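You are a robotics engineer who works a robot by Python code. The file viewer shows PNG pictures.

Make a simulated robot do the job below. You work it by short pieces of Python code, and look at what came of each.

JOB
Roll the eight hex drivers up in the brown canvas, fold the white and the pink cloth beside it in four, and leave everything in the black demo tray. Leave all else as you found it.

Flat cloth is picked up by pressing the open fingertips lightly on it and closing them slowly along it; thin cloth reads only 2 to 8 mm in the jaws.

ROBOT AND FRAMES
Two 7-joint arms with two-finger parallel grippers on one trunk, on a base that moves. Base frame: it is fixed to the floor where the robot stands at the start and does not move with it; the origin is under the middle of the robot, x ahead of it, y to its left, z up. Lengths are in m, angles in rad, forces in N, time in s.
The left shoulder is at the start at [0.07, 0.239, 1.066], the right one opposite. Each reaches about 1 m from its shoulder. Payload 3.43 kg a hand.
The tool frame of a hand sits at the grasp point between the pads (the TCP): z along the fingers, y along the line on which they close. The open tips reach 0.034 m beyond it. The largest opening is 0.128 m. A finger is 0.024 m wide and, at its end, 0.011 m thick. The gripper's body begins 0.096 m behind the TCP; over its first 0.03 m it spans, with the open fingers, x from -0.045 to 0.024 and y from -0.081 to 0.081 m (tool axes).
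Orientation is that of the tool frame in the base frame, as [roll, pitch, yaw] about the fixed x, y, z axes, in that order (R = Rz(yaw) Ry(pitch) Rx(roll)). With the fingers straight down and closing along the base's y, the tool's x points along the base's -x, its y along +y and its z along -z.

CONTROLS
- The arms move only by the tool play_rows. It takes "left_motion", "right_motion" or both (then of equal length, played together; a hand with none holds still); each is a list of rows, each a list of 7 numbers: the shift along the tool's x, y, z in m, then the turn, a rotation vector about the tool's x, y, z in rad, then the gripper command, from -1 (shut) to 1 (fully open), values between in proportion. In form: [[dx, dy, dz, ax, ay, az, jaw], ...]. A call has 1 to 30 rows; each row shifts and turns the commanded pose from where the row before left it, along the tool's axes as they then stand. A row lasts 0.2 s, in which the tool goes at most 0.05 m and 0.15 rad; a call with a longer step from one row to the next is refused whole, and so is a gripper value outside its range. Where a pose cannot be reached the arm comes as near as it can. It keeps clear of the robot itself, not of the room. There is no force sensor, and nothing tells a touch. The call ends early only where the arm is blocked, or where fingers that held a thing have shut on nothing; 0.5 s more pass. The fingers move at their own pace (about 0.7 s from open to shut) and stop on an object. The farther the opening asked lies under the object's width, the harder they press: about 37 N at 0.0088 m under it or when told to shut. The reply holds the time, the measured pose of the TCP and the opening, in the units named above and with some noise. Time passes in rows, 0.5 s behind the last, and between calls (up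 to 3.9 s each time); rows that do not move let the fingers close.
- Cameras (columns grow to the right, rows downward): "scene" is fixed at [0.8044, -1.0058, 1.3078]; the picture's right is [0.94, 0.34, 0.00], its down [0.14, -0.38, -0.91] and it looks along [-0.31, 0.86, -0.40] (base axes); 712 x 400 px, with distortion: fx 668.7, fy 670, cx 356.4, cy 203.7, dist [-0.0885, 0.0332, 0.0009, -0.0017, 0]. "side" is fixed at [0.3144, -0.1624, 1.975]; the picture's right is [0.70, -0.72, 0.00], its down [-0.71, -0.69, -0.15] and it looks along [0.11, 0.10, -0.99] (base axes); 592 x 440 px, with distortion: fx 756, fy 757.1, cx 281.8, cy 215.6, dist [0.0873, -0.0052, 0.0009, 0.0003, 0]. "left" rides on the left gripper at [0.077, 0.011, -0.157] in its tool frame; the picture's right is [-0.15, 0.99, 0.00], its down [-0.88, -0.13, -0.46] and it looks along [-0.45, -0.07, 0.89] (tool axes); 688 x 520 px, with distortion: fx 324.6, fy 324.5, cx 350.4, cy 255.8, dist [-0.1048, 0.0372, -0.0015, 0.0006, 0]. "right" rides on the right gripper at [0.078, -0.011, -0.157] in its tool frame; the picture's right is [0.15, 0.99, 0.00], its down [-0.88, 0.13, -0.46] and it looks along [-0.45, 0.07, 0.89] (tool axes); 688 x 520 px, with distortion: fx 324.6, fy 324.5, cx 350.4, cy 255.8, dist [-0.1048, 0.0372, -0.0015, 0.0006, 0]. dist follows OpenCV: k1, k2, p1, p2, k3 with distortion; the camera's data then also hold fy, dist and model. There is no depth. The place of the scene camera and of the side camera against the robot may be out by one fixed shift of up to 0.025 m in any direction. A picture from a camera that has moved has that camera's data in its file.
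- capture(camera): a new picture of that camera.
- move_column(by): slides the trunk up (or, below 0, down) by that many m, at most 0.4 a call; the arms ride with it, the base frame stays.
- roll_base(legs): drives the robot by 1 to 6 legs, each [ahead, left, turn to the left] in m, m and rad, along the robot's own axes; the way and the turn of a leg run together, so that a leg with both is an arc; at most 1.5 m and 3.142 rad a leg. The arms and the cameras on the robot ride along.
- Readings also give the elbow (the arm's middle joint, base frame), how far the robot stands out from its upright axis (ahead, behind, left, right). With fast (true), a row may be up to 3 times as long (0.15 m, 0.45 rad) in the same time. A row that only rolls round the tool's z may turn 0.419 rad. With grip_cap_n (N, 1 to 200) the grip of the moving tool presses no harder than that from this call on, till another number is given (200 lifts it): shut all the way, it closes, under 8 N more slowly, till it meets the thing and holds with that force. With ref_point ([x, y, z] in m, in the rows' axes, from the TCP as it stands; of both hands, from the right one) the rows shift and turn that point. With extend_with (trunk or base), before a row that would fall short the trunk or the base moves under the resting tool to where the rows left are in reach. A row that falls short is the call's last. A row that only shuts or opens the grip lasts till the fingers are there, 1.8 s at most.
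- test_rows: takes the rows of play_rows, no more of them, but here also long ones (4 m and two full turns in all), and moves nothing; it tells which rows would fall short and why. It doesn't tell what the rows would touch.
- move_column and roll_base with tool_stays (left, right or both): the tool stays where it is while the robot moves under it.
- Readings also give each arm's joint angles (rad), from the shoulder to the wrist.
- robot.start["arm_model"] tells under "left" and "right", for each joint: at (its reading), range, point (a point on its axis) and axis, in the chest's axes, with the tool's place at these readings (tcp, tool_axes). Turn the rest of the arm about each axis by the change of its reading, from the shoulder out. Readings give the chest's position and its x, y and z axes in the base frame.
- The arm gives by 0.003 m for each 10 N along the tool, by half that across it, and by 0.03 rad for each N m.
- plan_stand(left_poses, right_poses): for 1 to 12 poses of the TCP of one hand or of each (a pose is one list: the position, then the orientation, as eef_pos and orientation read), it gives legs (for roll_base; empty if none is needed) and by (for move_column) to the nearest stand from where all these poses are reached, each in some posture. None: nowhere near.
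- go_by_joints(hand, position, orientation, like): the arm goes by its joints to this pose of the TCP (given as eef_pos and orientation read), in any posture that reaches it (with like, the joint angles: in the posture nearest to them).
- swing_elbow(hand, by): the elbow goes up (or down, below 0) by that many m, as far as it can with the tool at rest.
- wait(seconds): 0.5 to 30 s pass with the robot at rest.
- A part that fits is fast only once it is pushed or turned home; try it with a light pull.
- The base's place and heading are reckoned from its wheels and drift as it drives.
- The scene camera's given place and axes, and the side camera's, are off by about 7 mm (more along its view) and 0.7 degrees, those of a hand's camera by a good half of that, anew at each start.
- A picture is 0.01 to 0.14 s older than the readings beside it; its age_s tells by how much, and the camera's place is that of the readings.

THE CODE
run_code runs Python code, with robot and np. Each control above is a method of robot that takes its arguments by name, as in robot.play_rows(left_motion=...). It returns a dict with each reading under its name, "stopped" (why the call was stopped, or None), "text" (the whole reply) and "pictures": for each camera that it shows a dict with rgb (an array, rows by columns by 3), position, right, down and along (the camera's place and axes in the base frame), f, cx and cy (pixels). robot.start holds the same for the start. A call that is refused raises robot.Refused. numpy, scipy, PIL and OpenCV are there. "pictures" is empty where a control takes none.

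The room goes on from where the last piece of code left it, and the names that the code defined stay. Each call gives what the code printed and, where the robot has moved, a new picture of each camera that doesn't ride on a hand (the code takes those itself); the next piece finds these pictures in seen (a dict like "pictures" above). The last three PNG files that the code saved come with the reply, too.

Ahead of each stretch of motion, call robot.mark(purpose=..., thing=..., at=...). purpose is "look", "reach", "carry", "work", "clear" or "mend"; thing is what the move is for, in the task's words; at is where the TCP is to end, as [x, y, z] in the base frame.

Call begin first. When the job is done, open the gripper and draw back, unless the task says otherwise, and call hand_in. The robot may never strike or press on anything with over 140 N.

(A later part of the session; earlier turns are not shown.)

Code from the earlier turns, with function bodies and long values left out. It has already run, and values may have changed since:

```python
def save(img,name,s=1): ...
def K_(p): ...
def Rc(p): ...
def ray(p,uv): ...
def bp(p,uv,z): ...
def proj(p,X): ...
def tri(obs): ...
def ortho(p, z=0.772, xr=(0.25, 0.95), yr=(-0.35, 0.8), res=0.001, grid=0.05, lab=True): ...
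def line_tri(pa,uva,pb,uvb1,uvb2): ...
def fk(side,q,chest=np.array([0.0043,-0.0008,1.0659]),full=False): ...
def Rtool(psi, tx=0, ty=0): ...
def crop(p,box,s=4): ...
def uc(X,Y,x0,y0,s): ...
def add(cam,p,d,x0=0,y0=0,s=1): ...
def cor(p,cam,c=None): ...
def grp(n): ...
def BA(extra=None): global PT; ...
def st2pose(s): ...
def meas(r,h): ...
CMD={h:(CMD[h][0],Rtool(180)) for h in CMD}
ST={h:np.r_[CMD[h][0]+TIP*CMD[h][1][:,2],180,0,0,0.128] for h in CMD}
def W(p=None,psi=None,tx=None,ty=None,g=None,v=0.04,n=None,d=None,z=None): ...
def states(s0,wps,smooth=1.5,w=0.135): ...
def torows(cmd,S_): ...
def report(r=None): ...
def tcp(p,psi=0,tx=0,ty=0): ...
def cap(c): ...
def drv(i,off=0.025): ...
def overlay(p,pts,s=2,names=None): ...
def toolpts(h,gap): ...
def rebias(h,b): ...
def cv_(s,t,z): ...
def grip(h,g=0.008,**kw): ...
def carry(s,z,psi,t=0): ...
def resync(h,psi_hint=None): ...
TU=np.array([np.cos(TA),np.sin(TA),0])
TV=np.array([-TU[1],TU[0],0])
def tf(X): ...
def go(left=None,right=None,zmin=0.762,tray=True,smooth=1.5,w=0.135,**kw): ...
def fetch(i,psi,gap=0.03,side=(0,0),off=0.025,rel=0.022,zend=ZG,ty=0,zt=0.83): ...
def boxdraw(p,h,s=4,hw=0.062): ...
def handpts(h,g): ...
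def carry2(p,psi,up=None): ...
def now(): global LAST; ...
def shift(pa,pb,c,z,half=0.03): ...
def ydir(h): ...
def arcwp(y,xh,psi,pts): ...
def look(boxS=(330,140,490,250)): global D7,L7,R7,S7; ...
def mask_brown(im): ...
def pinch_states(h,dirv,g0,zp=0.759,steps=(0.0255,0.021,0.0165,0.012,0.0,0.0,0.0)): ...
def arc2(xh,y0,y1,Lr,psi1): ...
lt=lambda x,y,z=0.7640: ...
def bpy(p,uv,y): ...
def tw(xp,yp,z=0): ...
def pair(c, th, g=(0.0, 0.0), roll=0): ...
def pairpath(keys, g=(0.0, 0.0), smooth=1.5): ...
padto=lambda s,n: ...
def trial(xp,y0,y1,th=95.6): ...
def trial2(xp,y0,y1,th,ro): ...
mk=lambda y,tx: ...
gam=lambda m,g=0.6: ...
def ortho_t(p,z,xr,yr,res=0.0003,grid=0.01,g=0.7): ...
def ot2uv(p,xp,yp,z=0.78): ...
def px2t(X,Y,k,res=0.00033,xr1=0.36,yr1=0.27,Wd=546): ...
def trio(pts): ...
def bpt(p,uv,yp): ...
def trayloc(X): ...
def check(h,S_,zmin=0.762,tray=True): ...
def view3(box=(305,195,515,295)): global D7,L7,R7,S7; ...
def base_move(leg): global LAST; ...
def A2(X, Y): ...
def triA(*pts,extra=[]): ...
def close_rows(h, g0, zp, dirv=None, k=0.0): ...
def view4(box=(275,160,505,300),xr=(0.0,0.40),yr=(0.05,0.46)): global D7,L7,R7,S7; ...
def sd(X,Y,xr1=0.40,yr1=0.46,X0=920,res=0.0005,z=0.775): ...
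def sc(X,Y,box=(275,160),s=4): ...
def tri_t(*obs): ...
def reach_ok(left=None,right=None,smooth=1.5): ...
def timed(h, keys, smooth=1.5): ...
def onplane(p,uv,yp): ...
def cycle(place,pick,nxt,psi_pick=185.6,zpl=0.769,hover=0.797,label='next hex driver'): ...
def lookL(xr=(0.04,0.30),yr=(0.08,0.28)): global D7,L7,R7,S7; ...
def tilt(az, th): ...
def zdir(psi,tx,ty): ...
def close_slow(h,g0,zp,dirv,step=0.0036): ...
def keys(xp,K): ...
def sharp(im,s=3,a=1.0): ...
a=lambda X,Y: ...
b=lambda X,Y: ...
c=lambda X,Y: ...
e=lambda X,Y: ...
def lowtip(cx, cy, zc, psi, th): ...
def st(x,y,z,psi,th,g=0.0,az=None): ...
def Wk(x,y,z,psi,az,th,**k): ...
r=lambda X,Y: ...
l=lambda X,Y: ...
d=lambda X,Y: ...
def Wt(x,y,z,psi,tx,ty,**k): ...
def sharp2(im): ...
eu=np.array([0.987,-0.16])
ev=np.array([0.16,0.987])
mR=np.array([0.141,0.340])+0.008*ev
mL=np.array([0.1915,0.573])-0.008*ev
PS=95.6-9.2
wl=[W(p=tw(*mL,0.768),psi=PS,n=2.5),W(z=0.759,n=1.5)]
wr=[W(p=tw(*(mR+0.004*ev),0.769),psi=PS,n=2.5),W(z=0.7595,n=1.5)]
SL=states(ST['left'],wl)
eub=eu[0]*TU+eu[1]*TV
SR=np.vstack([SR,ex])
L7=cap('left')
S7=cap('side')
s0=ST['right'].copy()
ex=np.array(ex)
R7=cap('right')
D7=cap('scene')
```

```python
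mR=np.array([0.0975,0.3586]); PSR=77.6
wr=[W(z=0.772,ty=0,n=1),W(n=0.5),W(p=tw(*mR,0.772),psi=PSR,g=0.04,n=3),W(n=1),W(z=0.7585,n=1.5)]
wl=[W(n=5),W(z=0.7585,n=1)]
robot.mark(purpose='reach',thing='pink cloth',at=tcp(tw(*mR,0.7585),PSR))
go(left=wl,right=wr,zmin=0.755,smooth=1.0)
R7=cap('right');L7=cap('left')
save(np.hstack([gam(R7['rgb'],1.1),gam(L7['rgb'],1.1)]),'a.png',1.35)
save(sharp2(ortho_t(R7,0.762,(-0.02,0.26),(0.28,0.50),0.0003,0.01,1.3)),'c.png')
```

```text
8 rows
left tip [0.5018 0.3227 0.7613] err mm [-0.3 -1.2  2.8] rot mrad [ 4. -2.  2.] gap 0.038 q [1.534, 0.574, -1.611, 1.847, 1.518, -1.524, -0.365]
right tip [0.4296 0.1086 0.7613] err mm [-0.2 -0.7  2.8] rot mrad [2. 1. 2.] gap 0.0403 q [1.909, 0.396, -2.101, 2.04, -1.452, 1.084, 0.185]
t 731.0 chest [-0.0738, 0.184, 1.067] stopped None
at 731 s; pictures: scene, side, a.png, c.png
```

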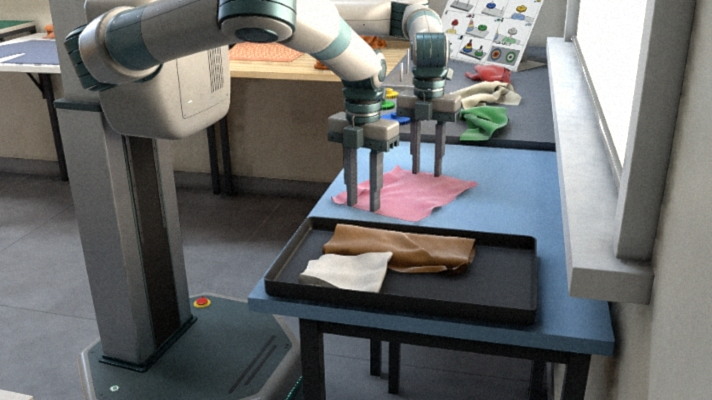

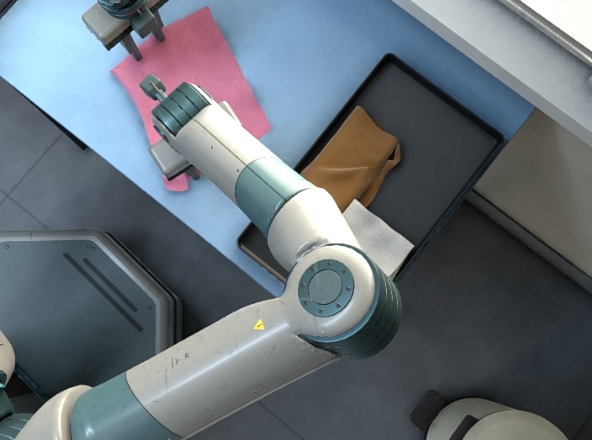

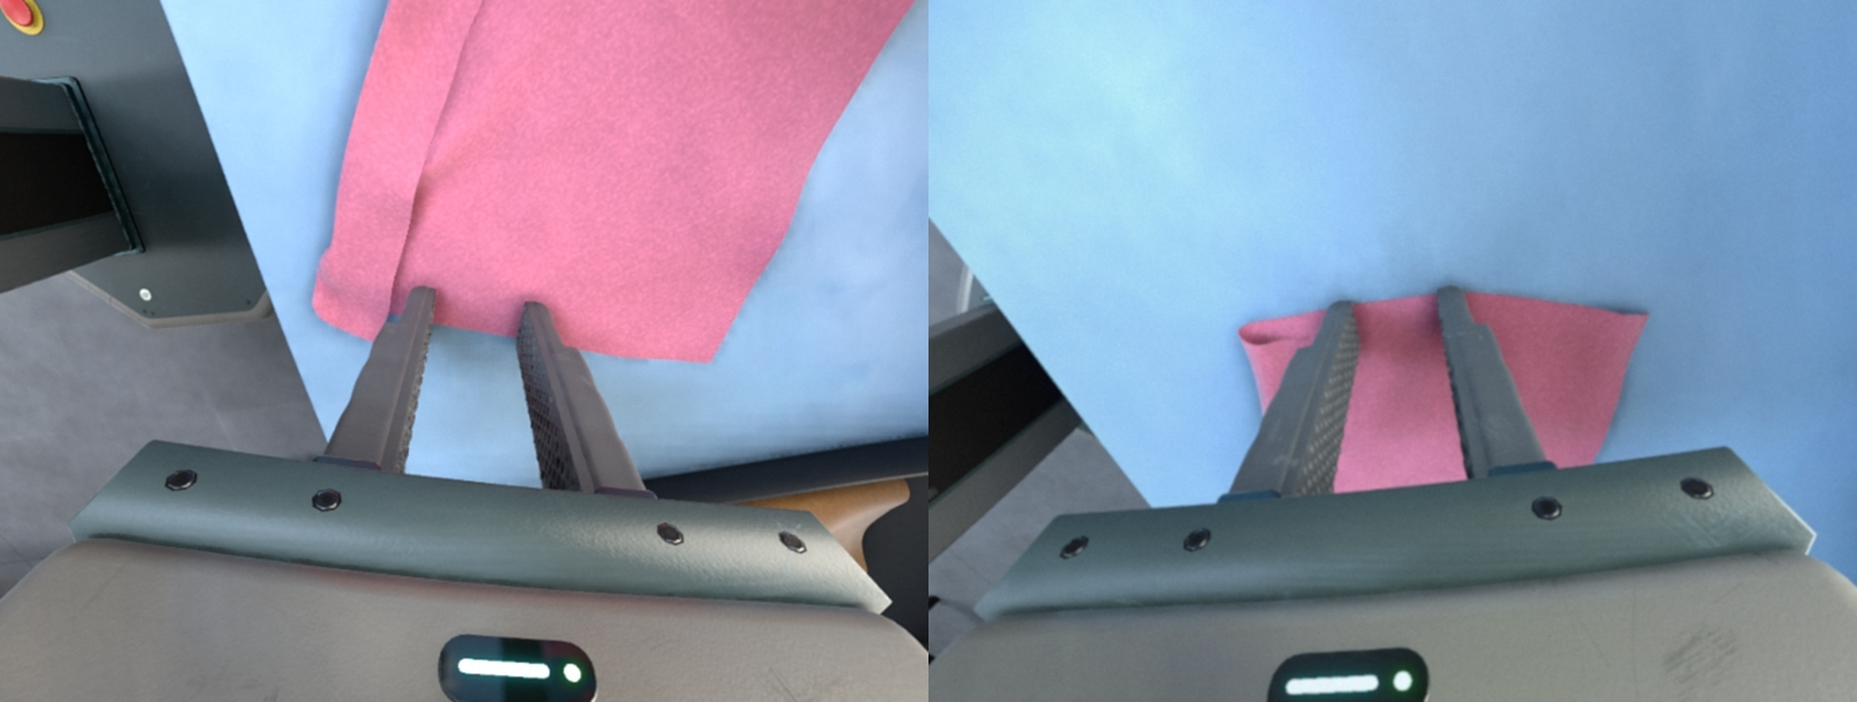

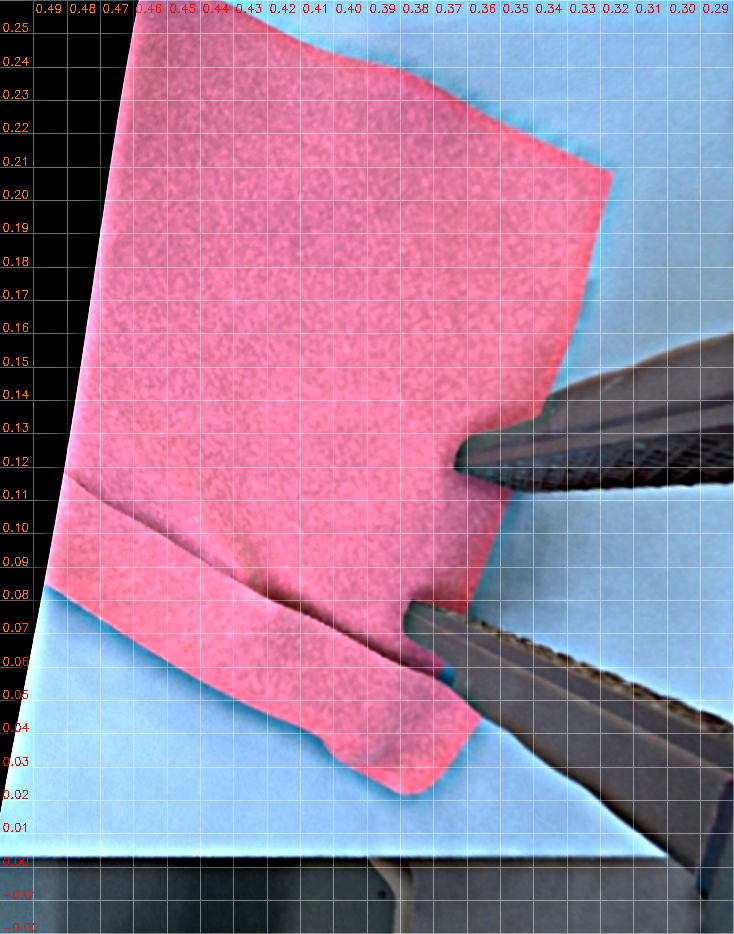

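```python
robot.mark(purpose='work',thing='pink cloth',at=tcp(tw(0.12,0.35,0.89),95.6))
SL=close_slow('left',0.04,0.7585,[0,0,0],0.0056); SR=close_slow('right',0.04,0.7585,[0,0,0],0.0056)
r=go(left=SL,right=SR,zmin=0.758)
if min(r['left_finger_gap'],r['right_finger_gap'])>0.0012:
    kr=[(Wt(0.098,0.3586,0.785,79,0,0),2),(Wt(0.108,0.354,0.84,87,0,0),3),(Wt(0.115,0.35,0.89,95.6,0,0),3)]
    kl=[(Wt(0.186,0.565,0.785,86.4,0,0),2),(Wt(0.152,0.571,0.84,90,0,0),3),(Wt(0.115,0.573,0.89,95.6,0,0),3)]
    SR=timed('right',kr); SL=timed('left',kl); print(np.linalg.norm(SR[:,:3]-SL[:,:3],axis=1).round(3))
    if reach_ok(left=SL,right=SR): go(left=SL,right=SR,zmin=0.758)
R7=cap('right');L7=cap('left');D7=cap('scene');S7=cap('side')
save(np.hstack([gam(R7['rgb'],1.0),gam(L7['rgb'],1.0)]),'a.png',1.35)
save(gam(crop(D7,(310,90,470,230),6),0.8),'b.png')
```

```text
7 rows
left tip [0.5018 0.3232 0.7613] err mm [-0.4 -0.7  2.2] rot mrad [ 2. -6.  2.] gap 0.0023 q [1.534, 0.578, -1.611, 1.85, 1.515, -1.52, -0.363]
right tip [0.4299 0.1086 0.7613] err mm [ 0.1 -0.8  2.2] rot mrad [ 5. -1. -0.] gap 0.0023 q [1.909, 0.398, -2.101, 2.042, -1.454, 1.082, 0.187]
t 737.9 chest [-0.0739, 0.184, 1.0669] stopped None
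[0.226 0.225 0.224 0.222 0.221 0.221 0.221 0.221 0.222 0.223]
10 rows
left tip [0.4269 0.323  0.8912] err mm [ 0.4 -1.5  1.2] rot mrad [ 5. -5. -2.] gap 0.0023 q [1.721, 0.621, -1.477, 2.072, 1.758, -1.672, -0.021]
right tip [0.4484 0.1014 0.8901] err mm [ 0.4 -1.1  0.1] rot mrad [3. 2. 1.] gap 0.0023 q [2.072, 0.457, -1.95, 1.962, -1.199, 1.281, -0.297]
t 740.5 chest [-0.0734, 0.1839, 1.0657] stopped None
at 742 s; pictures: scene, side, a.png, b.png
```

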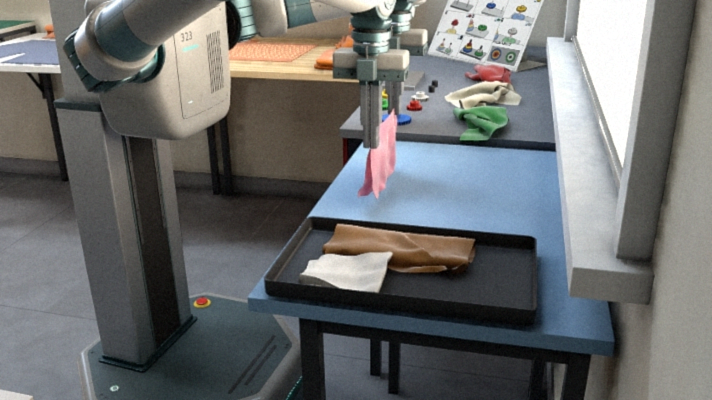

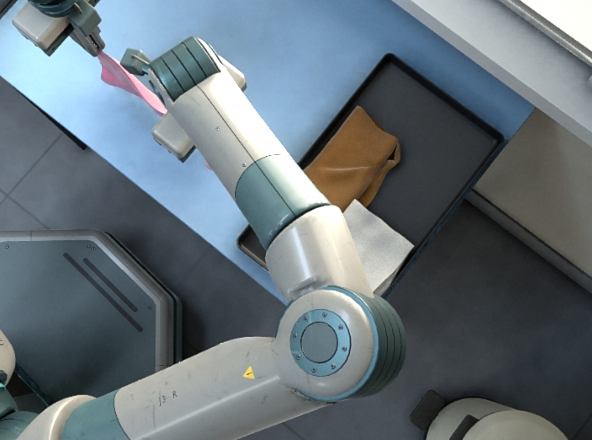

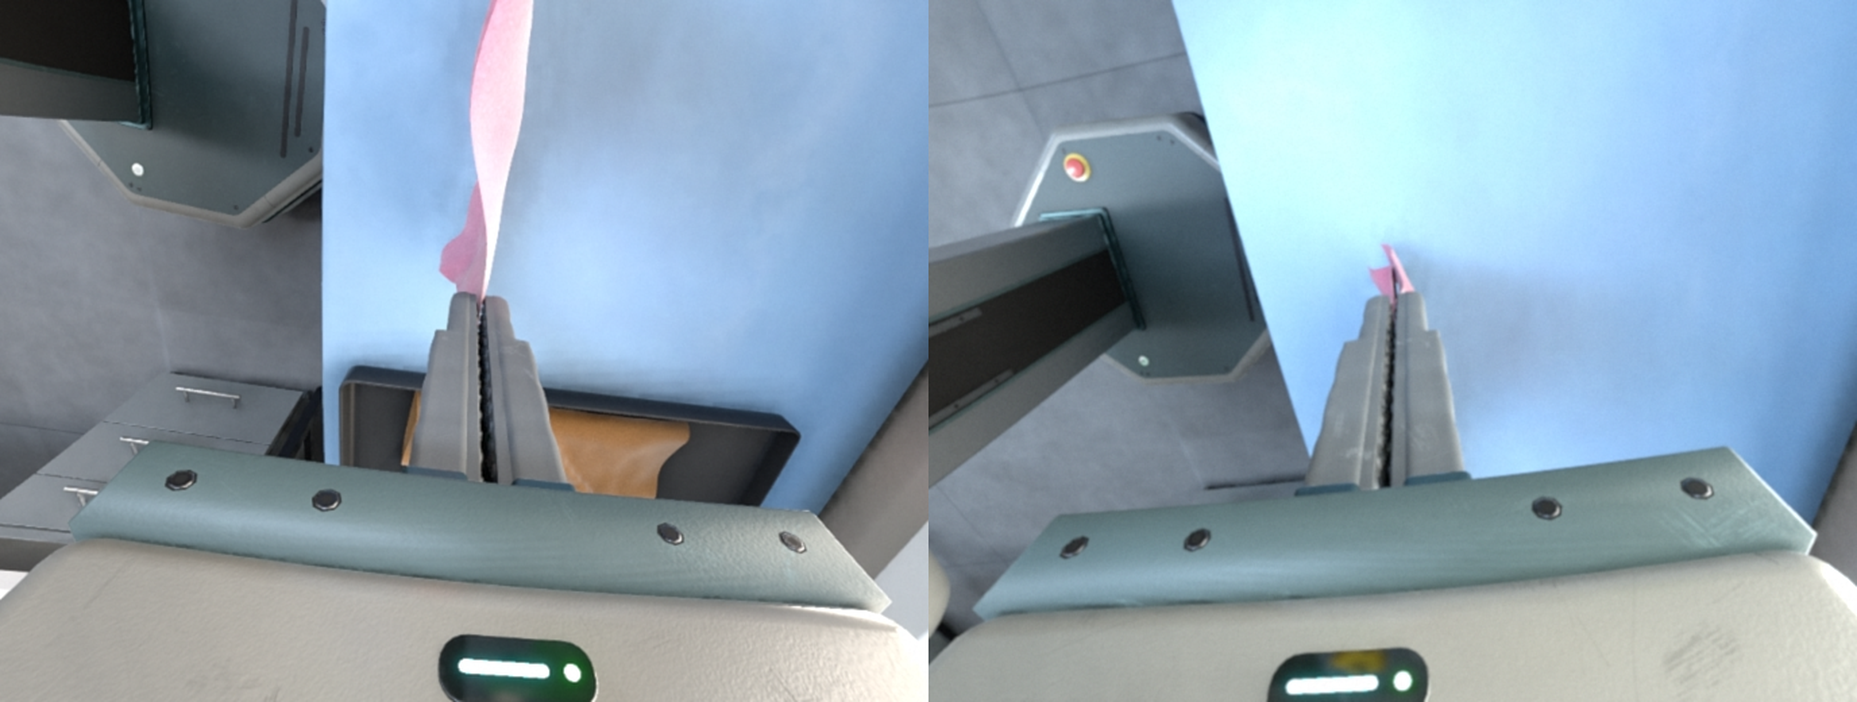

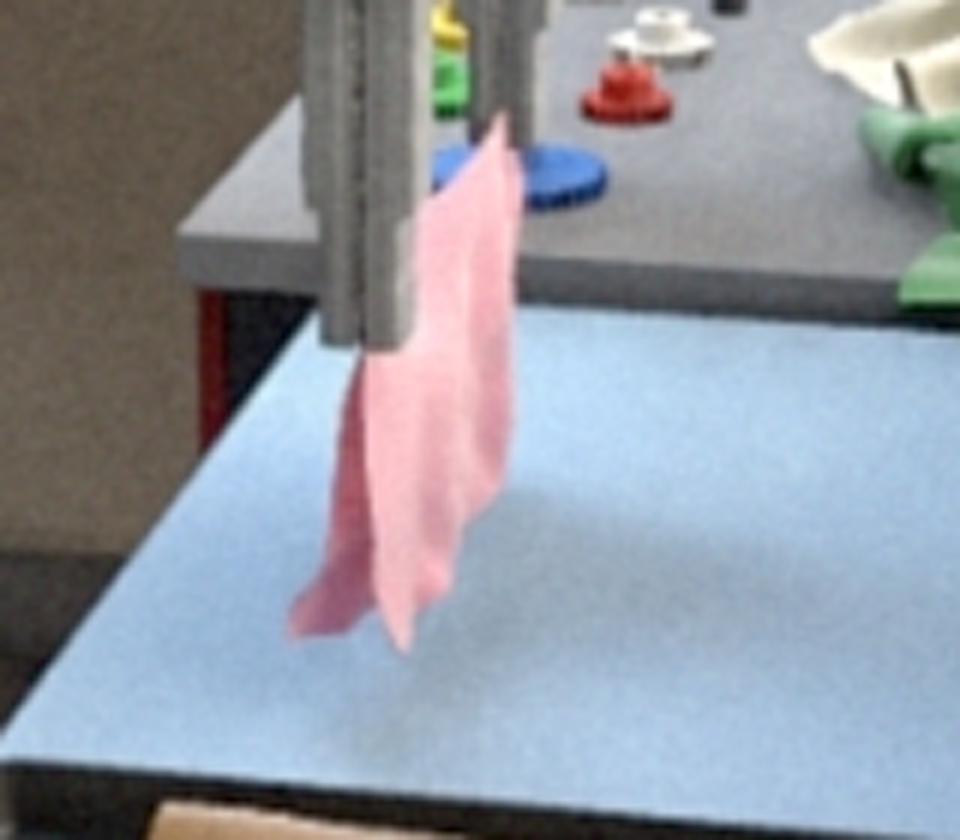

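```python
def kk(y,K): return [(Wt(x,y,z,95.6,0,t),n) for x,z,t,n in K]
for tmax in(28,24,20):
    K=[(0.117,0.865,2,1.5),(0.15,0.851,0.36*tmax,2.5),(0.193,0.812,0.72*tmax,3.5),(0.229,0.774,tmax,3.5)]
    SR=timed('right',kk(0.345,K)); SL=timed('left',kk(0.568,K))
    ok=reach_ok(left=SL,right=SR); print(tmax,ok,check('right',SR),check('left',SL))
    if ok: break
if ok:
    robot.mark(purpose='work',thing='pink cloth',at=tcp(SR[-1,:3],*SR[-1,3:6]))
    go(left=SL,right=SR)
R7=cap('right');L7=cap('left');D7=cap('scene');S7=cap('side')
save(np.hstack([gam(R7['rgb'],1.0),gam(L7['rgb'],1.0)]),'a.png',1.35)
save(gam(crop(D7,(330,130,490,230),7),0.8),'b.png')
save(np.hstack([ortho_t(p,0.763,(0.06,0.30),(0.30,0.62),0.0005,0.02,1.1) for p in(S7,R7,L7)]),'c.png')
```

```text
28 True [] []
13 rows
left tip [0.5399 0.3304 0.7749] err mm [-0.4 -0.1  0.9] rot mrad [ 3. -1. -1.] gap 0.0023 q [1.503, 0.354, -1.581, 1.15, 1.873, -1.852, -0.644]
right tip [0.5621 0.1082 0.7741] err mm [-0.  -0.5  0.1] rot mrad [ 6. -1. -1.] gap 0.0023 q [1.658, 0.169, -1.958, 0.963, -0.953, 1.676, -0.946]
t 744.8 chest [-0.0723, 0.1841, 1.0668] stopped None
at 745 s; pictures: scene, side, a.png, b.png, c.png
```

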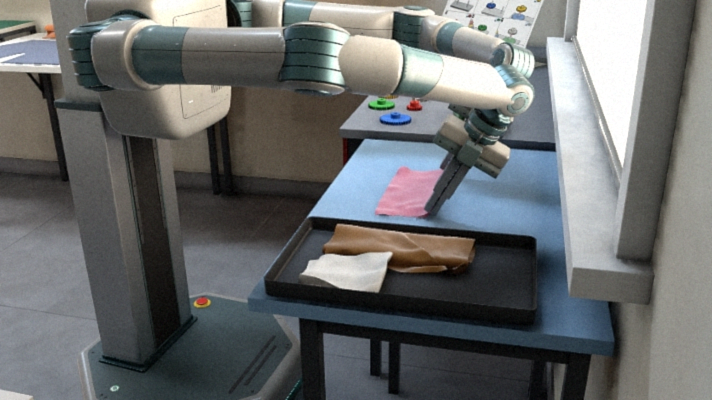

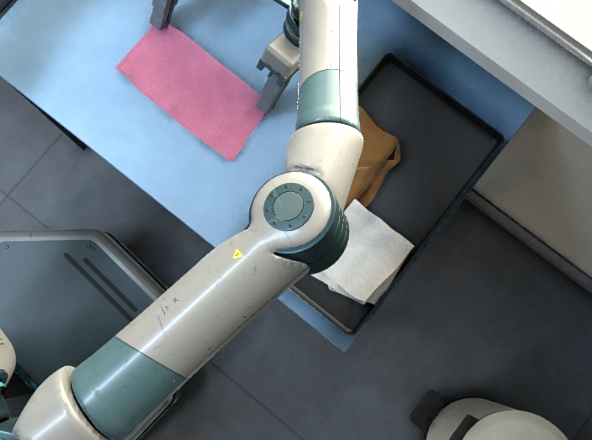

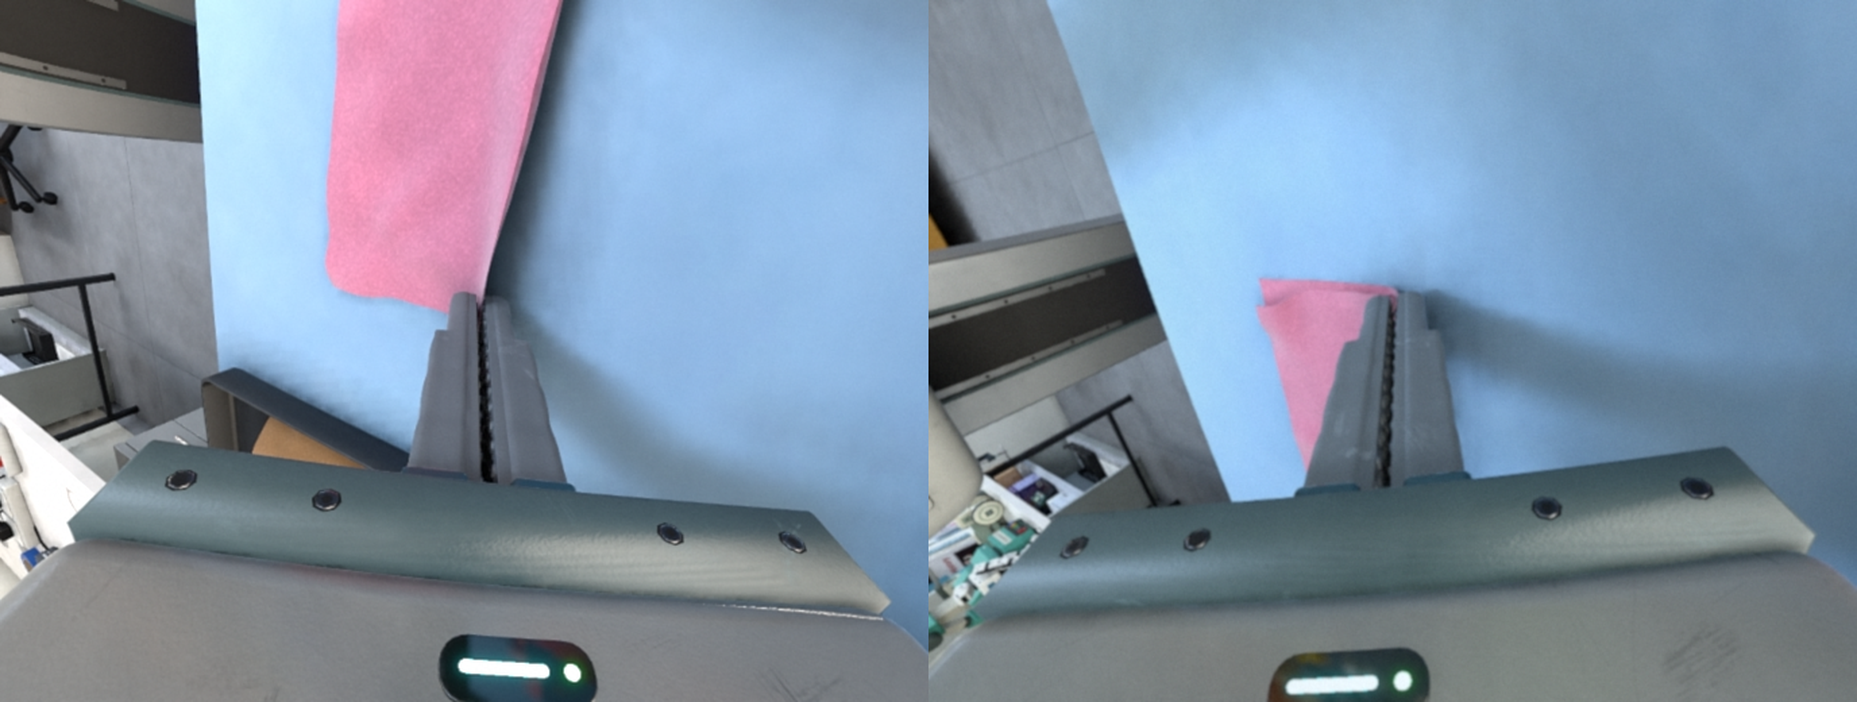

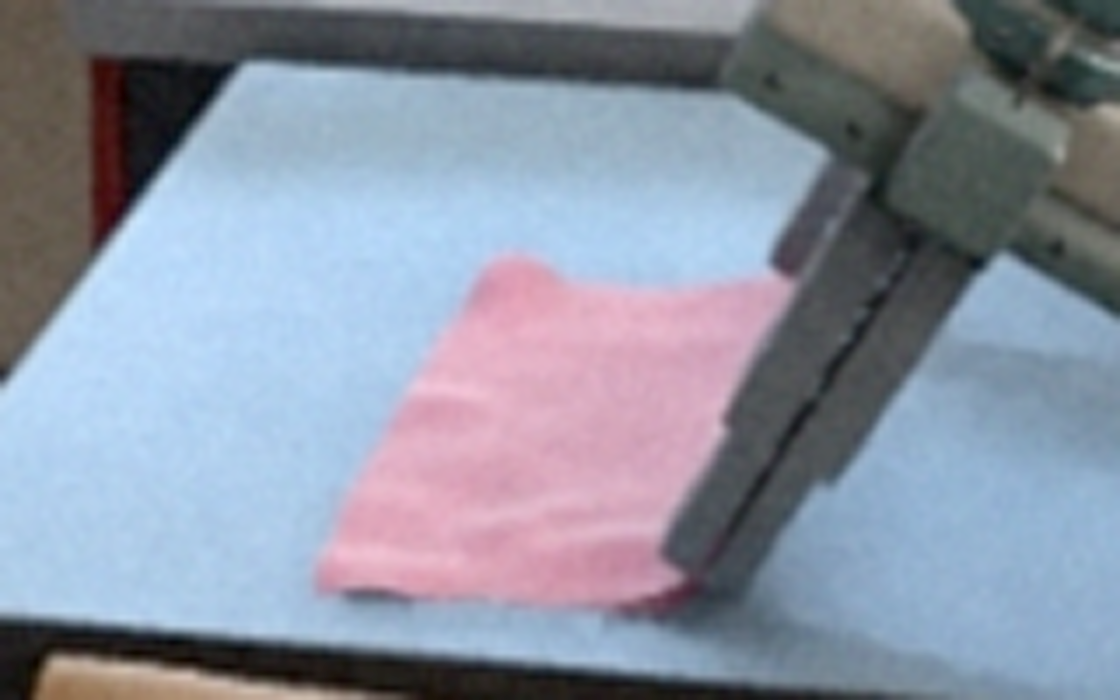

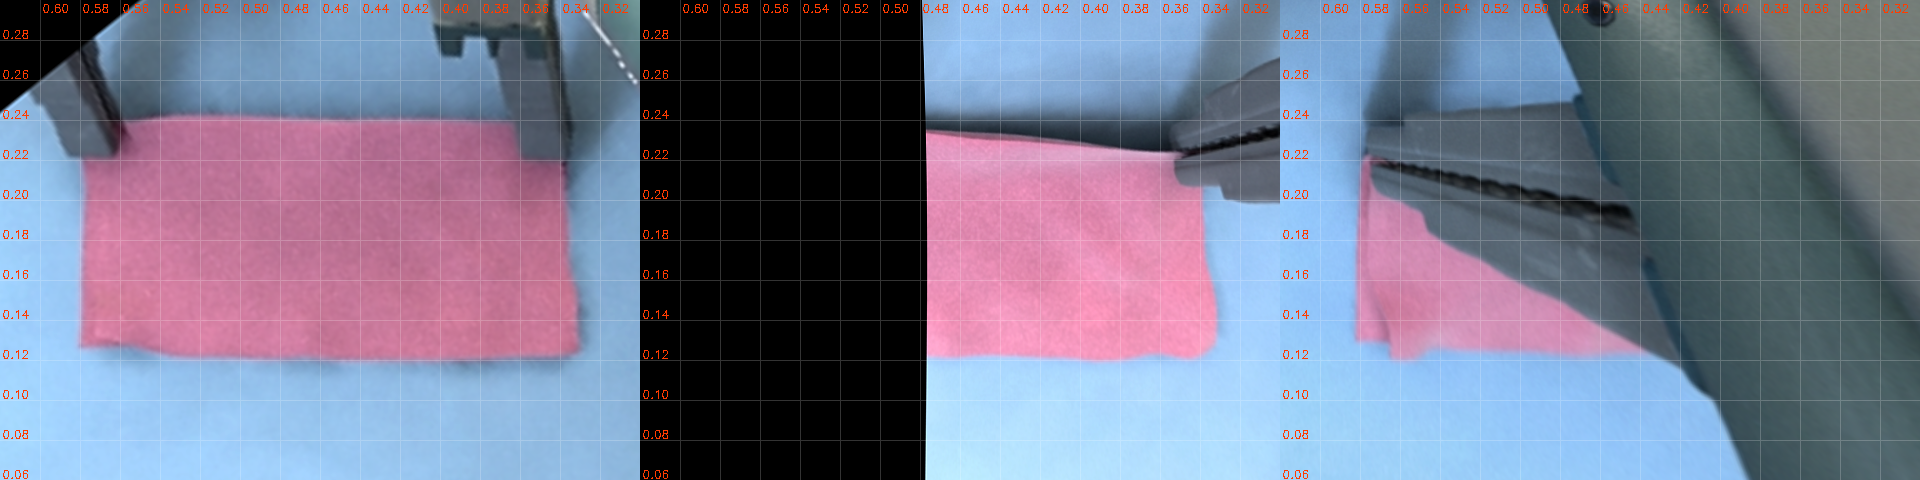

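```python
kr=[(Wt(0.2295,0.345,0.7765,95.6,0,28,g=0.02),1.5),(W(),0.5),(Wt(0.255,0.345,0.783,95.6,0,25),2),(Wt(0.245,0.375,0.84,125,0,12,g=0.044),4.5),(Wt(0.183,0.457,0.82,185.6,0,0),8)]
kl=[(Wt(0.2295,0.568,0.7765,95.6,0,28,g=0.02),1.5),(W(),0.5),(Wt(0.255,0.57,0.783,95.6,0,25),2),(Wt(0.23,0.62,0.87,95.6,0,10,g=0.06),4.5),(Wt(0.10,0.69,0.98,95.6,0,0,g=0.10),8)]
SR=timed('right',kr); SL=timed('left',kl)
print(check('right',SR),check('left',SL),reach_ok(left=SL,right=SR), np.linalg.norm(np.array(torows(CMD['right'],SR))[:,3:6],axis=1).max())
robot.mark(purpose='clear',thing='pink cloth',at=tcp(SR[4,:3],*SR[4,3:6]))
go(left=SL[:5],right=SR[:5],quiet=True)
robot.mark(purpose='reach',thing='pink cloth',at=tcp(tw(0.183,0.457,0.7594),185.6))
go(left=SL[5:],right=SR[5:])
R7=cap('right');L7=cap('left');D7=cap('scene');S7=cap('side')
save(np.hstack([gam(R7['rgb'],1.0),gam(L7['rgb'],1.0)]),'a.png',1.35)
save(gam(crop(D7,(330,130,490,230),7),0.8),'b.png')
save(np.hstack([ortho_t(p,0.763,(0.06,0.30),(0.30,0.62),0.0005,0.02,1.1) for p in(S7,R7,L7)]),'c.png')
```

```text
[] [] True 0.1347721354400219
13 rows
left tip [0.4006 0.4387 0.9814] err mm [ 0.6 -0.7  1.4] rot mrad [ 3. -1.  1.] gap 0.0987 q [1.911, 0.885, -1.449, 2.093, 1.951, -1.792, -0.216]
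right tip [0.5056 0.2152 0.8199] err mm [ 0.3 -0.4 -0.1] rot mrad [ 2.  0. -2.] gap 0.0446 q [1.798, 0.202, -1.813, 1.639, -1.361, 1.361, -1.841]
t 749.8 chest [-0.0734, 0.1848, 1.0659] stopped None
at 750 s; pictures: scene, side, a.png, b.png, c.png
```

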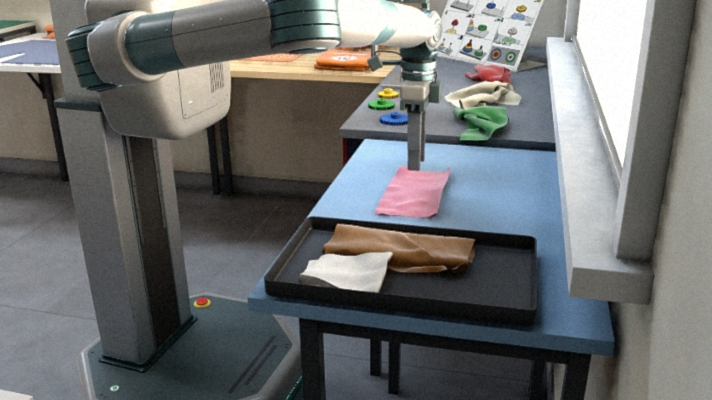

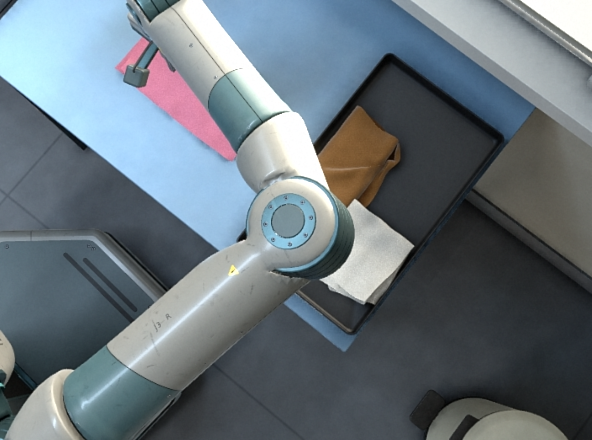

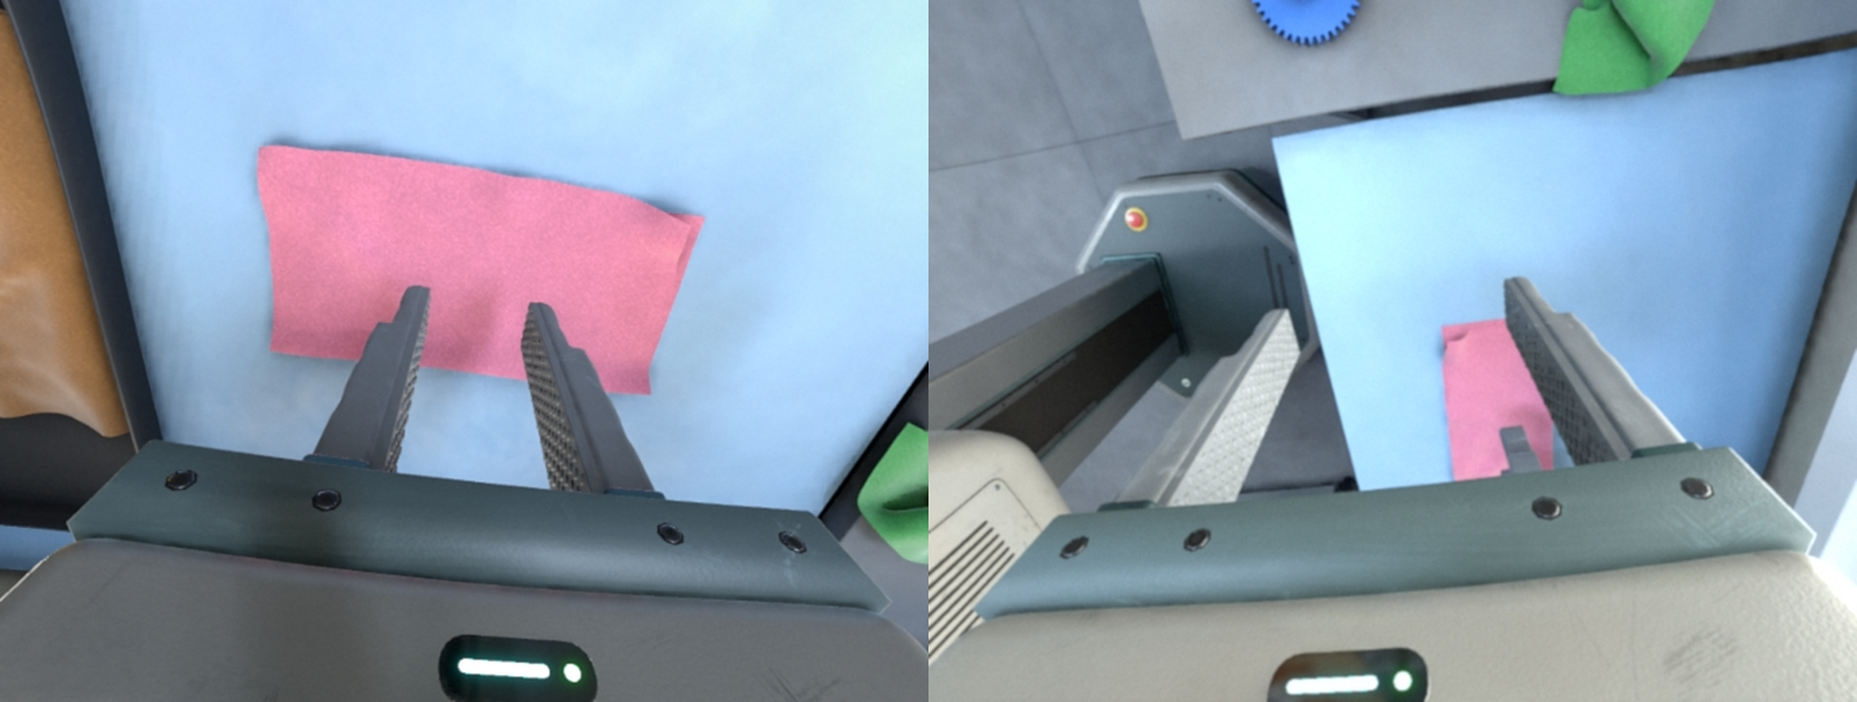

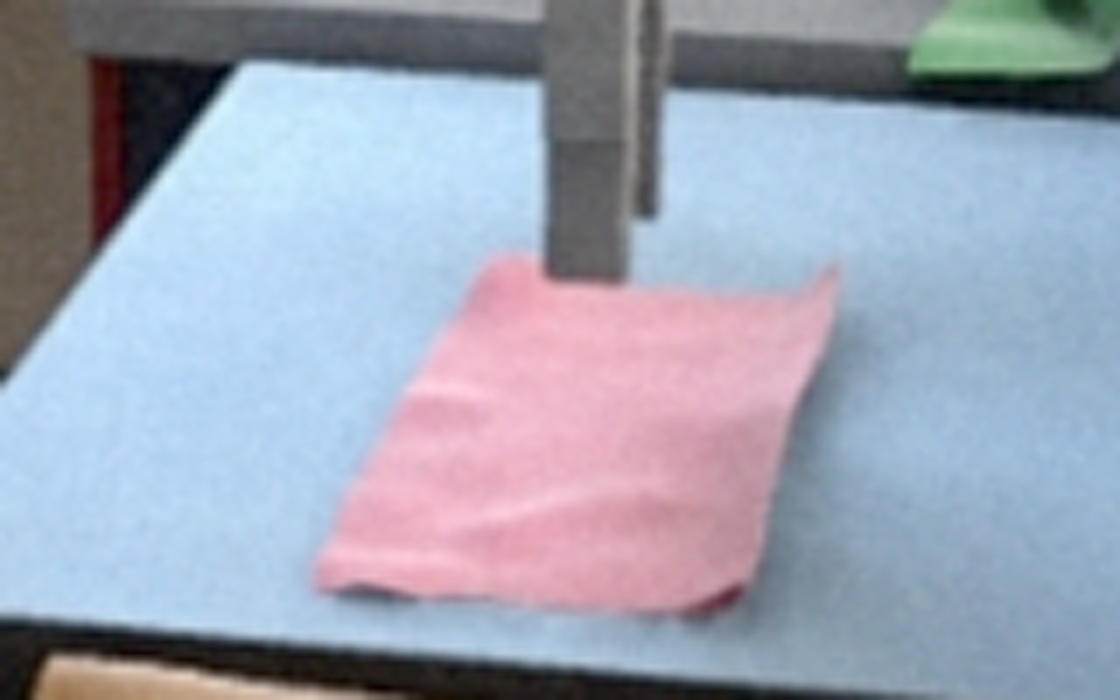

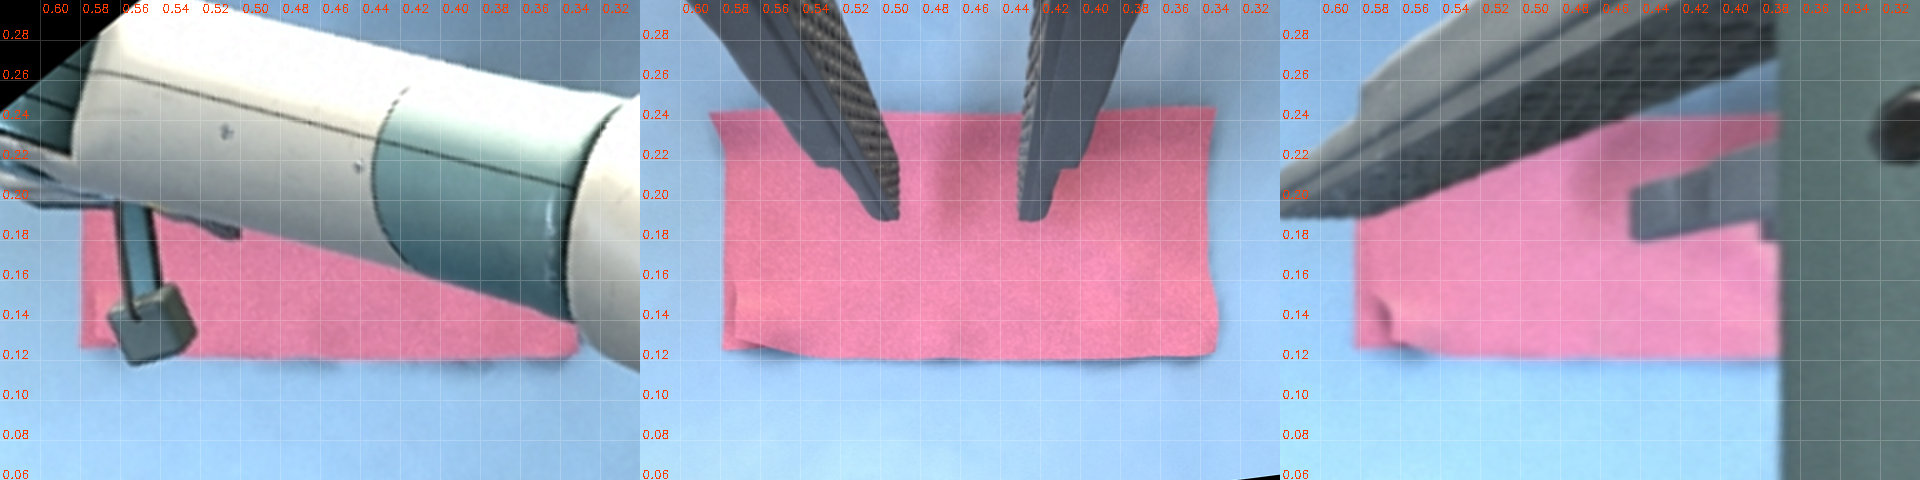

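```python
go(right=[W(p=tw(0.181,0.4575,0.769),n=2.5),W(z=0.7594,n=1.5)],zmin=0.758)
robot.mark(purpose='work',thing='pink cloth',at=tcp(tw(0.181,0.4575,0.905),185.6))
r=go(right=close_slow('right',0.044,0.7594,[0,0,0],0.0065),zmin=0.758)
if r['right_finger_gap']>0.0012:
    go(right=[W(z=0.79,n=2),W(z=0.905,v=0.025)],zmin=0.758)
R7=cap('right');L7=cap('left');D7=cap('scene');S7=cap('side')
save(np.hstack([gam(R7['rgb'],1.0),gam(L7['rgb'],1.0)]),'a.png',1.35)
save(gam(crop(D7,(340,90,490,230),6),0.8),'b.png')
```

```text
6 rows
left tip [0.4002 0.4389 0.9812] err mm [ 0.2 -0.5  1.2] rot mrad [ 3. -1.  1.] gap 0.0987 q [1.911, 0.885, -1.449, 2.093, 1.951, -1.792, -0.218]
right tip [0.5038 0.2159 0.7616] err mm [0.5 0.1 2.2] rot mrad [ 0.  0. -3.] gap 0.0436 q [1.714, 0.192, -1.857, 1.637, -1.447, 1.304, -1.817]
t 751.7 chest [-0.0741, 0.185, 1.066] stopped None
7 rows
left tip [0.4002 0.4389 0.9814] err mm [ 0.2 -0.5  1.4] rot mrad [ 3. -1.  1.] gap 0.0987 q [1.911, 0.885, -1.449, 2.093, 1.951, -1.792, -0.216]
right tip [0.504  0.2158 0.7615] err mm [0.7 0.  1.5] rot mrad [ 0.  0. -5.] gap 0.0017 q [1.714, 0.192, -1.857, 1.637, -1.447, 1.304, -1.817]
t 754.7 chest [-0.074, 0.185, 1.066] stopped None
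9 rows
left tip [0.4005 0.4388 0.9813] err mm [ 0.5 -0.6  1.3] rot mrad [3. 1. 1.] gap 0.0987 q [1.911, 0.885, -1.449, 2.093, 1.951, -1.792, -0.216]
right tip [0.5031 0.2154 0.9049] err mm [-0.2 -0.4 -0.1] rot mrad [ 0.  0. -5.] gap 0.0017 q [1.909, 0.206, -1.742, 1.606, -1.246, 1.464, -1.873]
t 757.1 chest [-0.0736, 0.185, 1.0661] stopped None
at 758 s; pictures: scene, side, a.png, b.png
```

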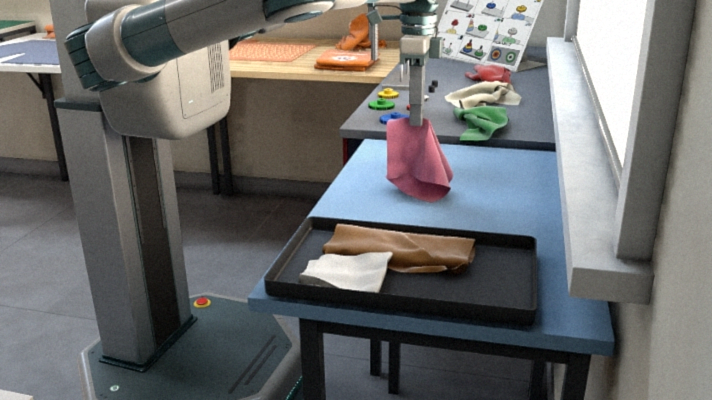

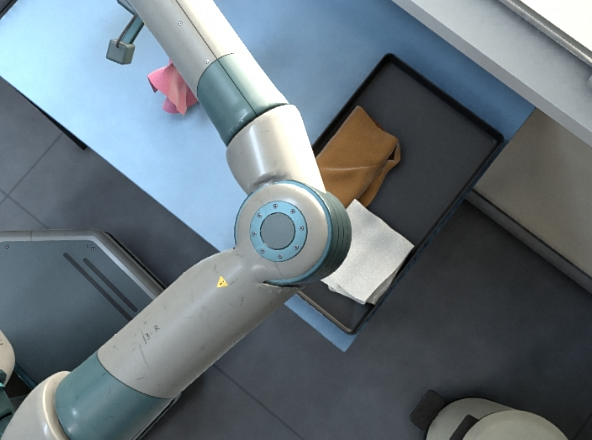

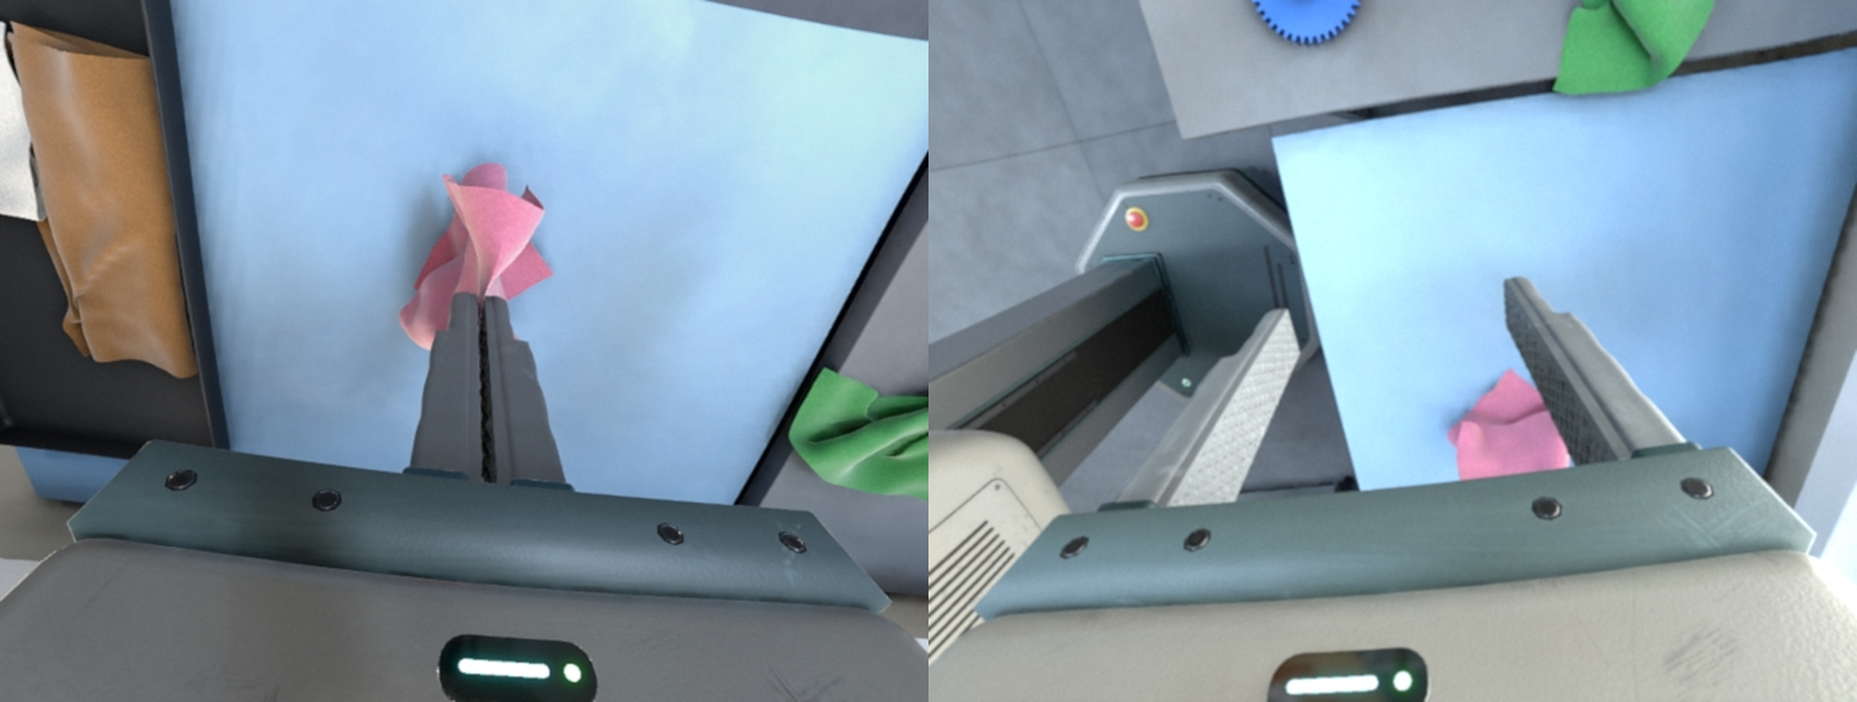

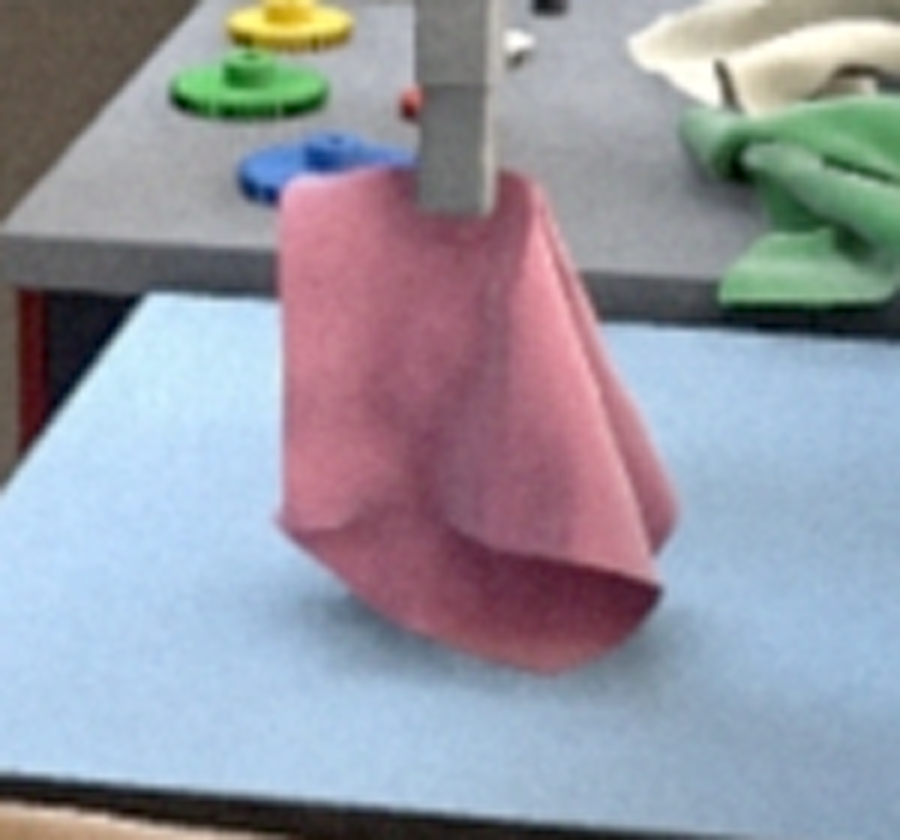

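```python
def avg(c,n=6):
    ims=[cap(c) for _ in range(n)]; p=dict(ims[0]); p['rgb']=np.mean([i['rgb'] for i in ims],0).astype(np.uint8); return p
R7=avg('right');L7=avg('left');D7=avg('scene');S7=avg('side')
save(sharp(crop(R7,(280,105,430,275),6),7),'a.png')
save(np.hstack([sharp(crop(L7,(370,260,490,365),8),8),sharp(crop(S7,(130,45,220,129),10),10)]),'b.png')
save(sharp(gam(crop(D7,(375,105,465,210),10),0.8),10),'c.png')
```

```text
at 758 s; pictures: a.png, b.png, c.png
```

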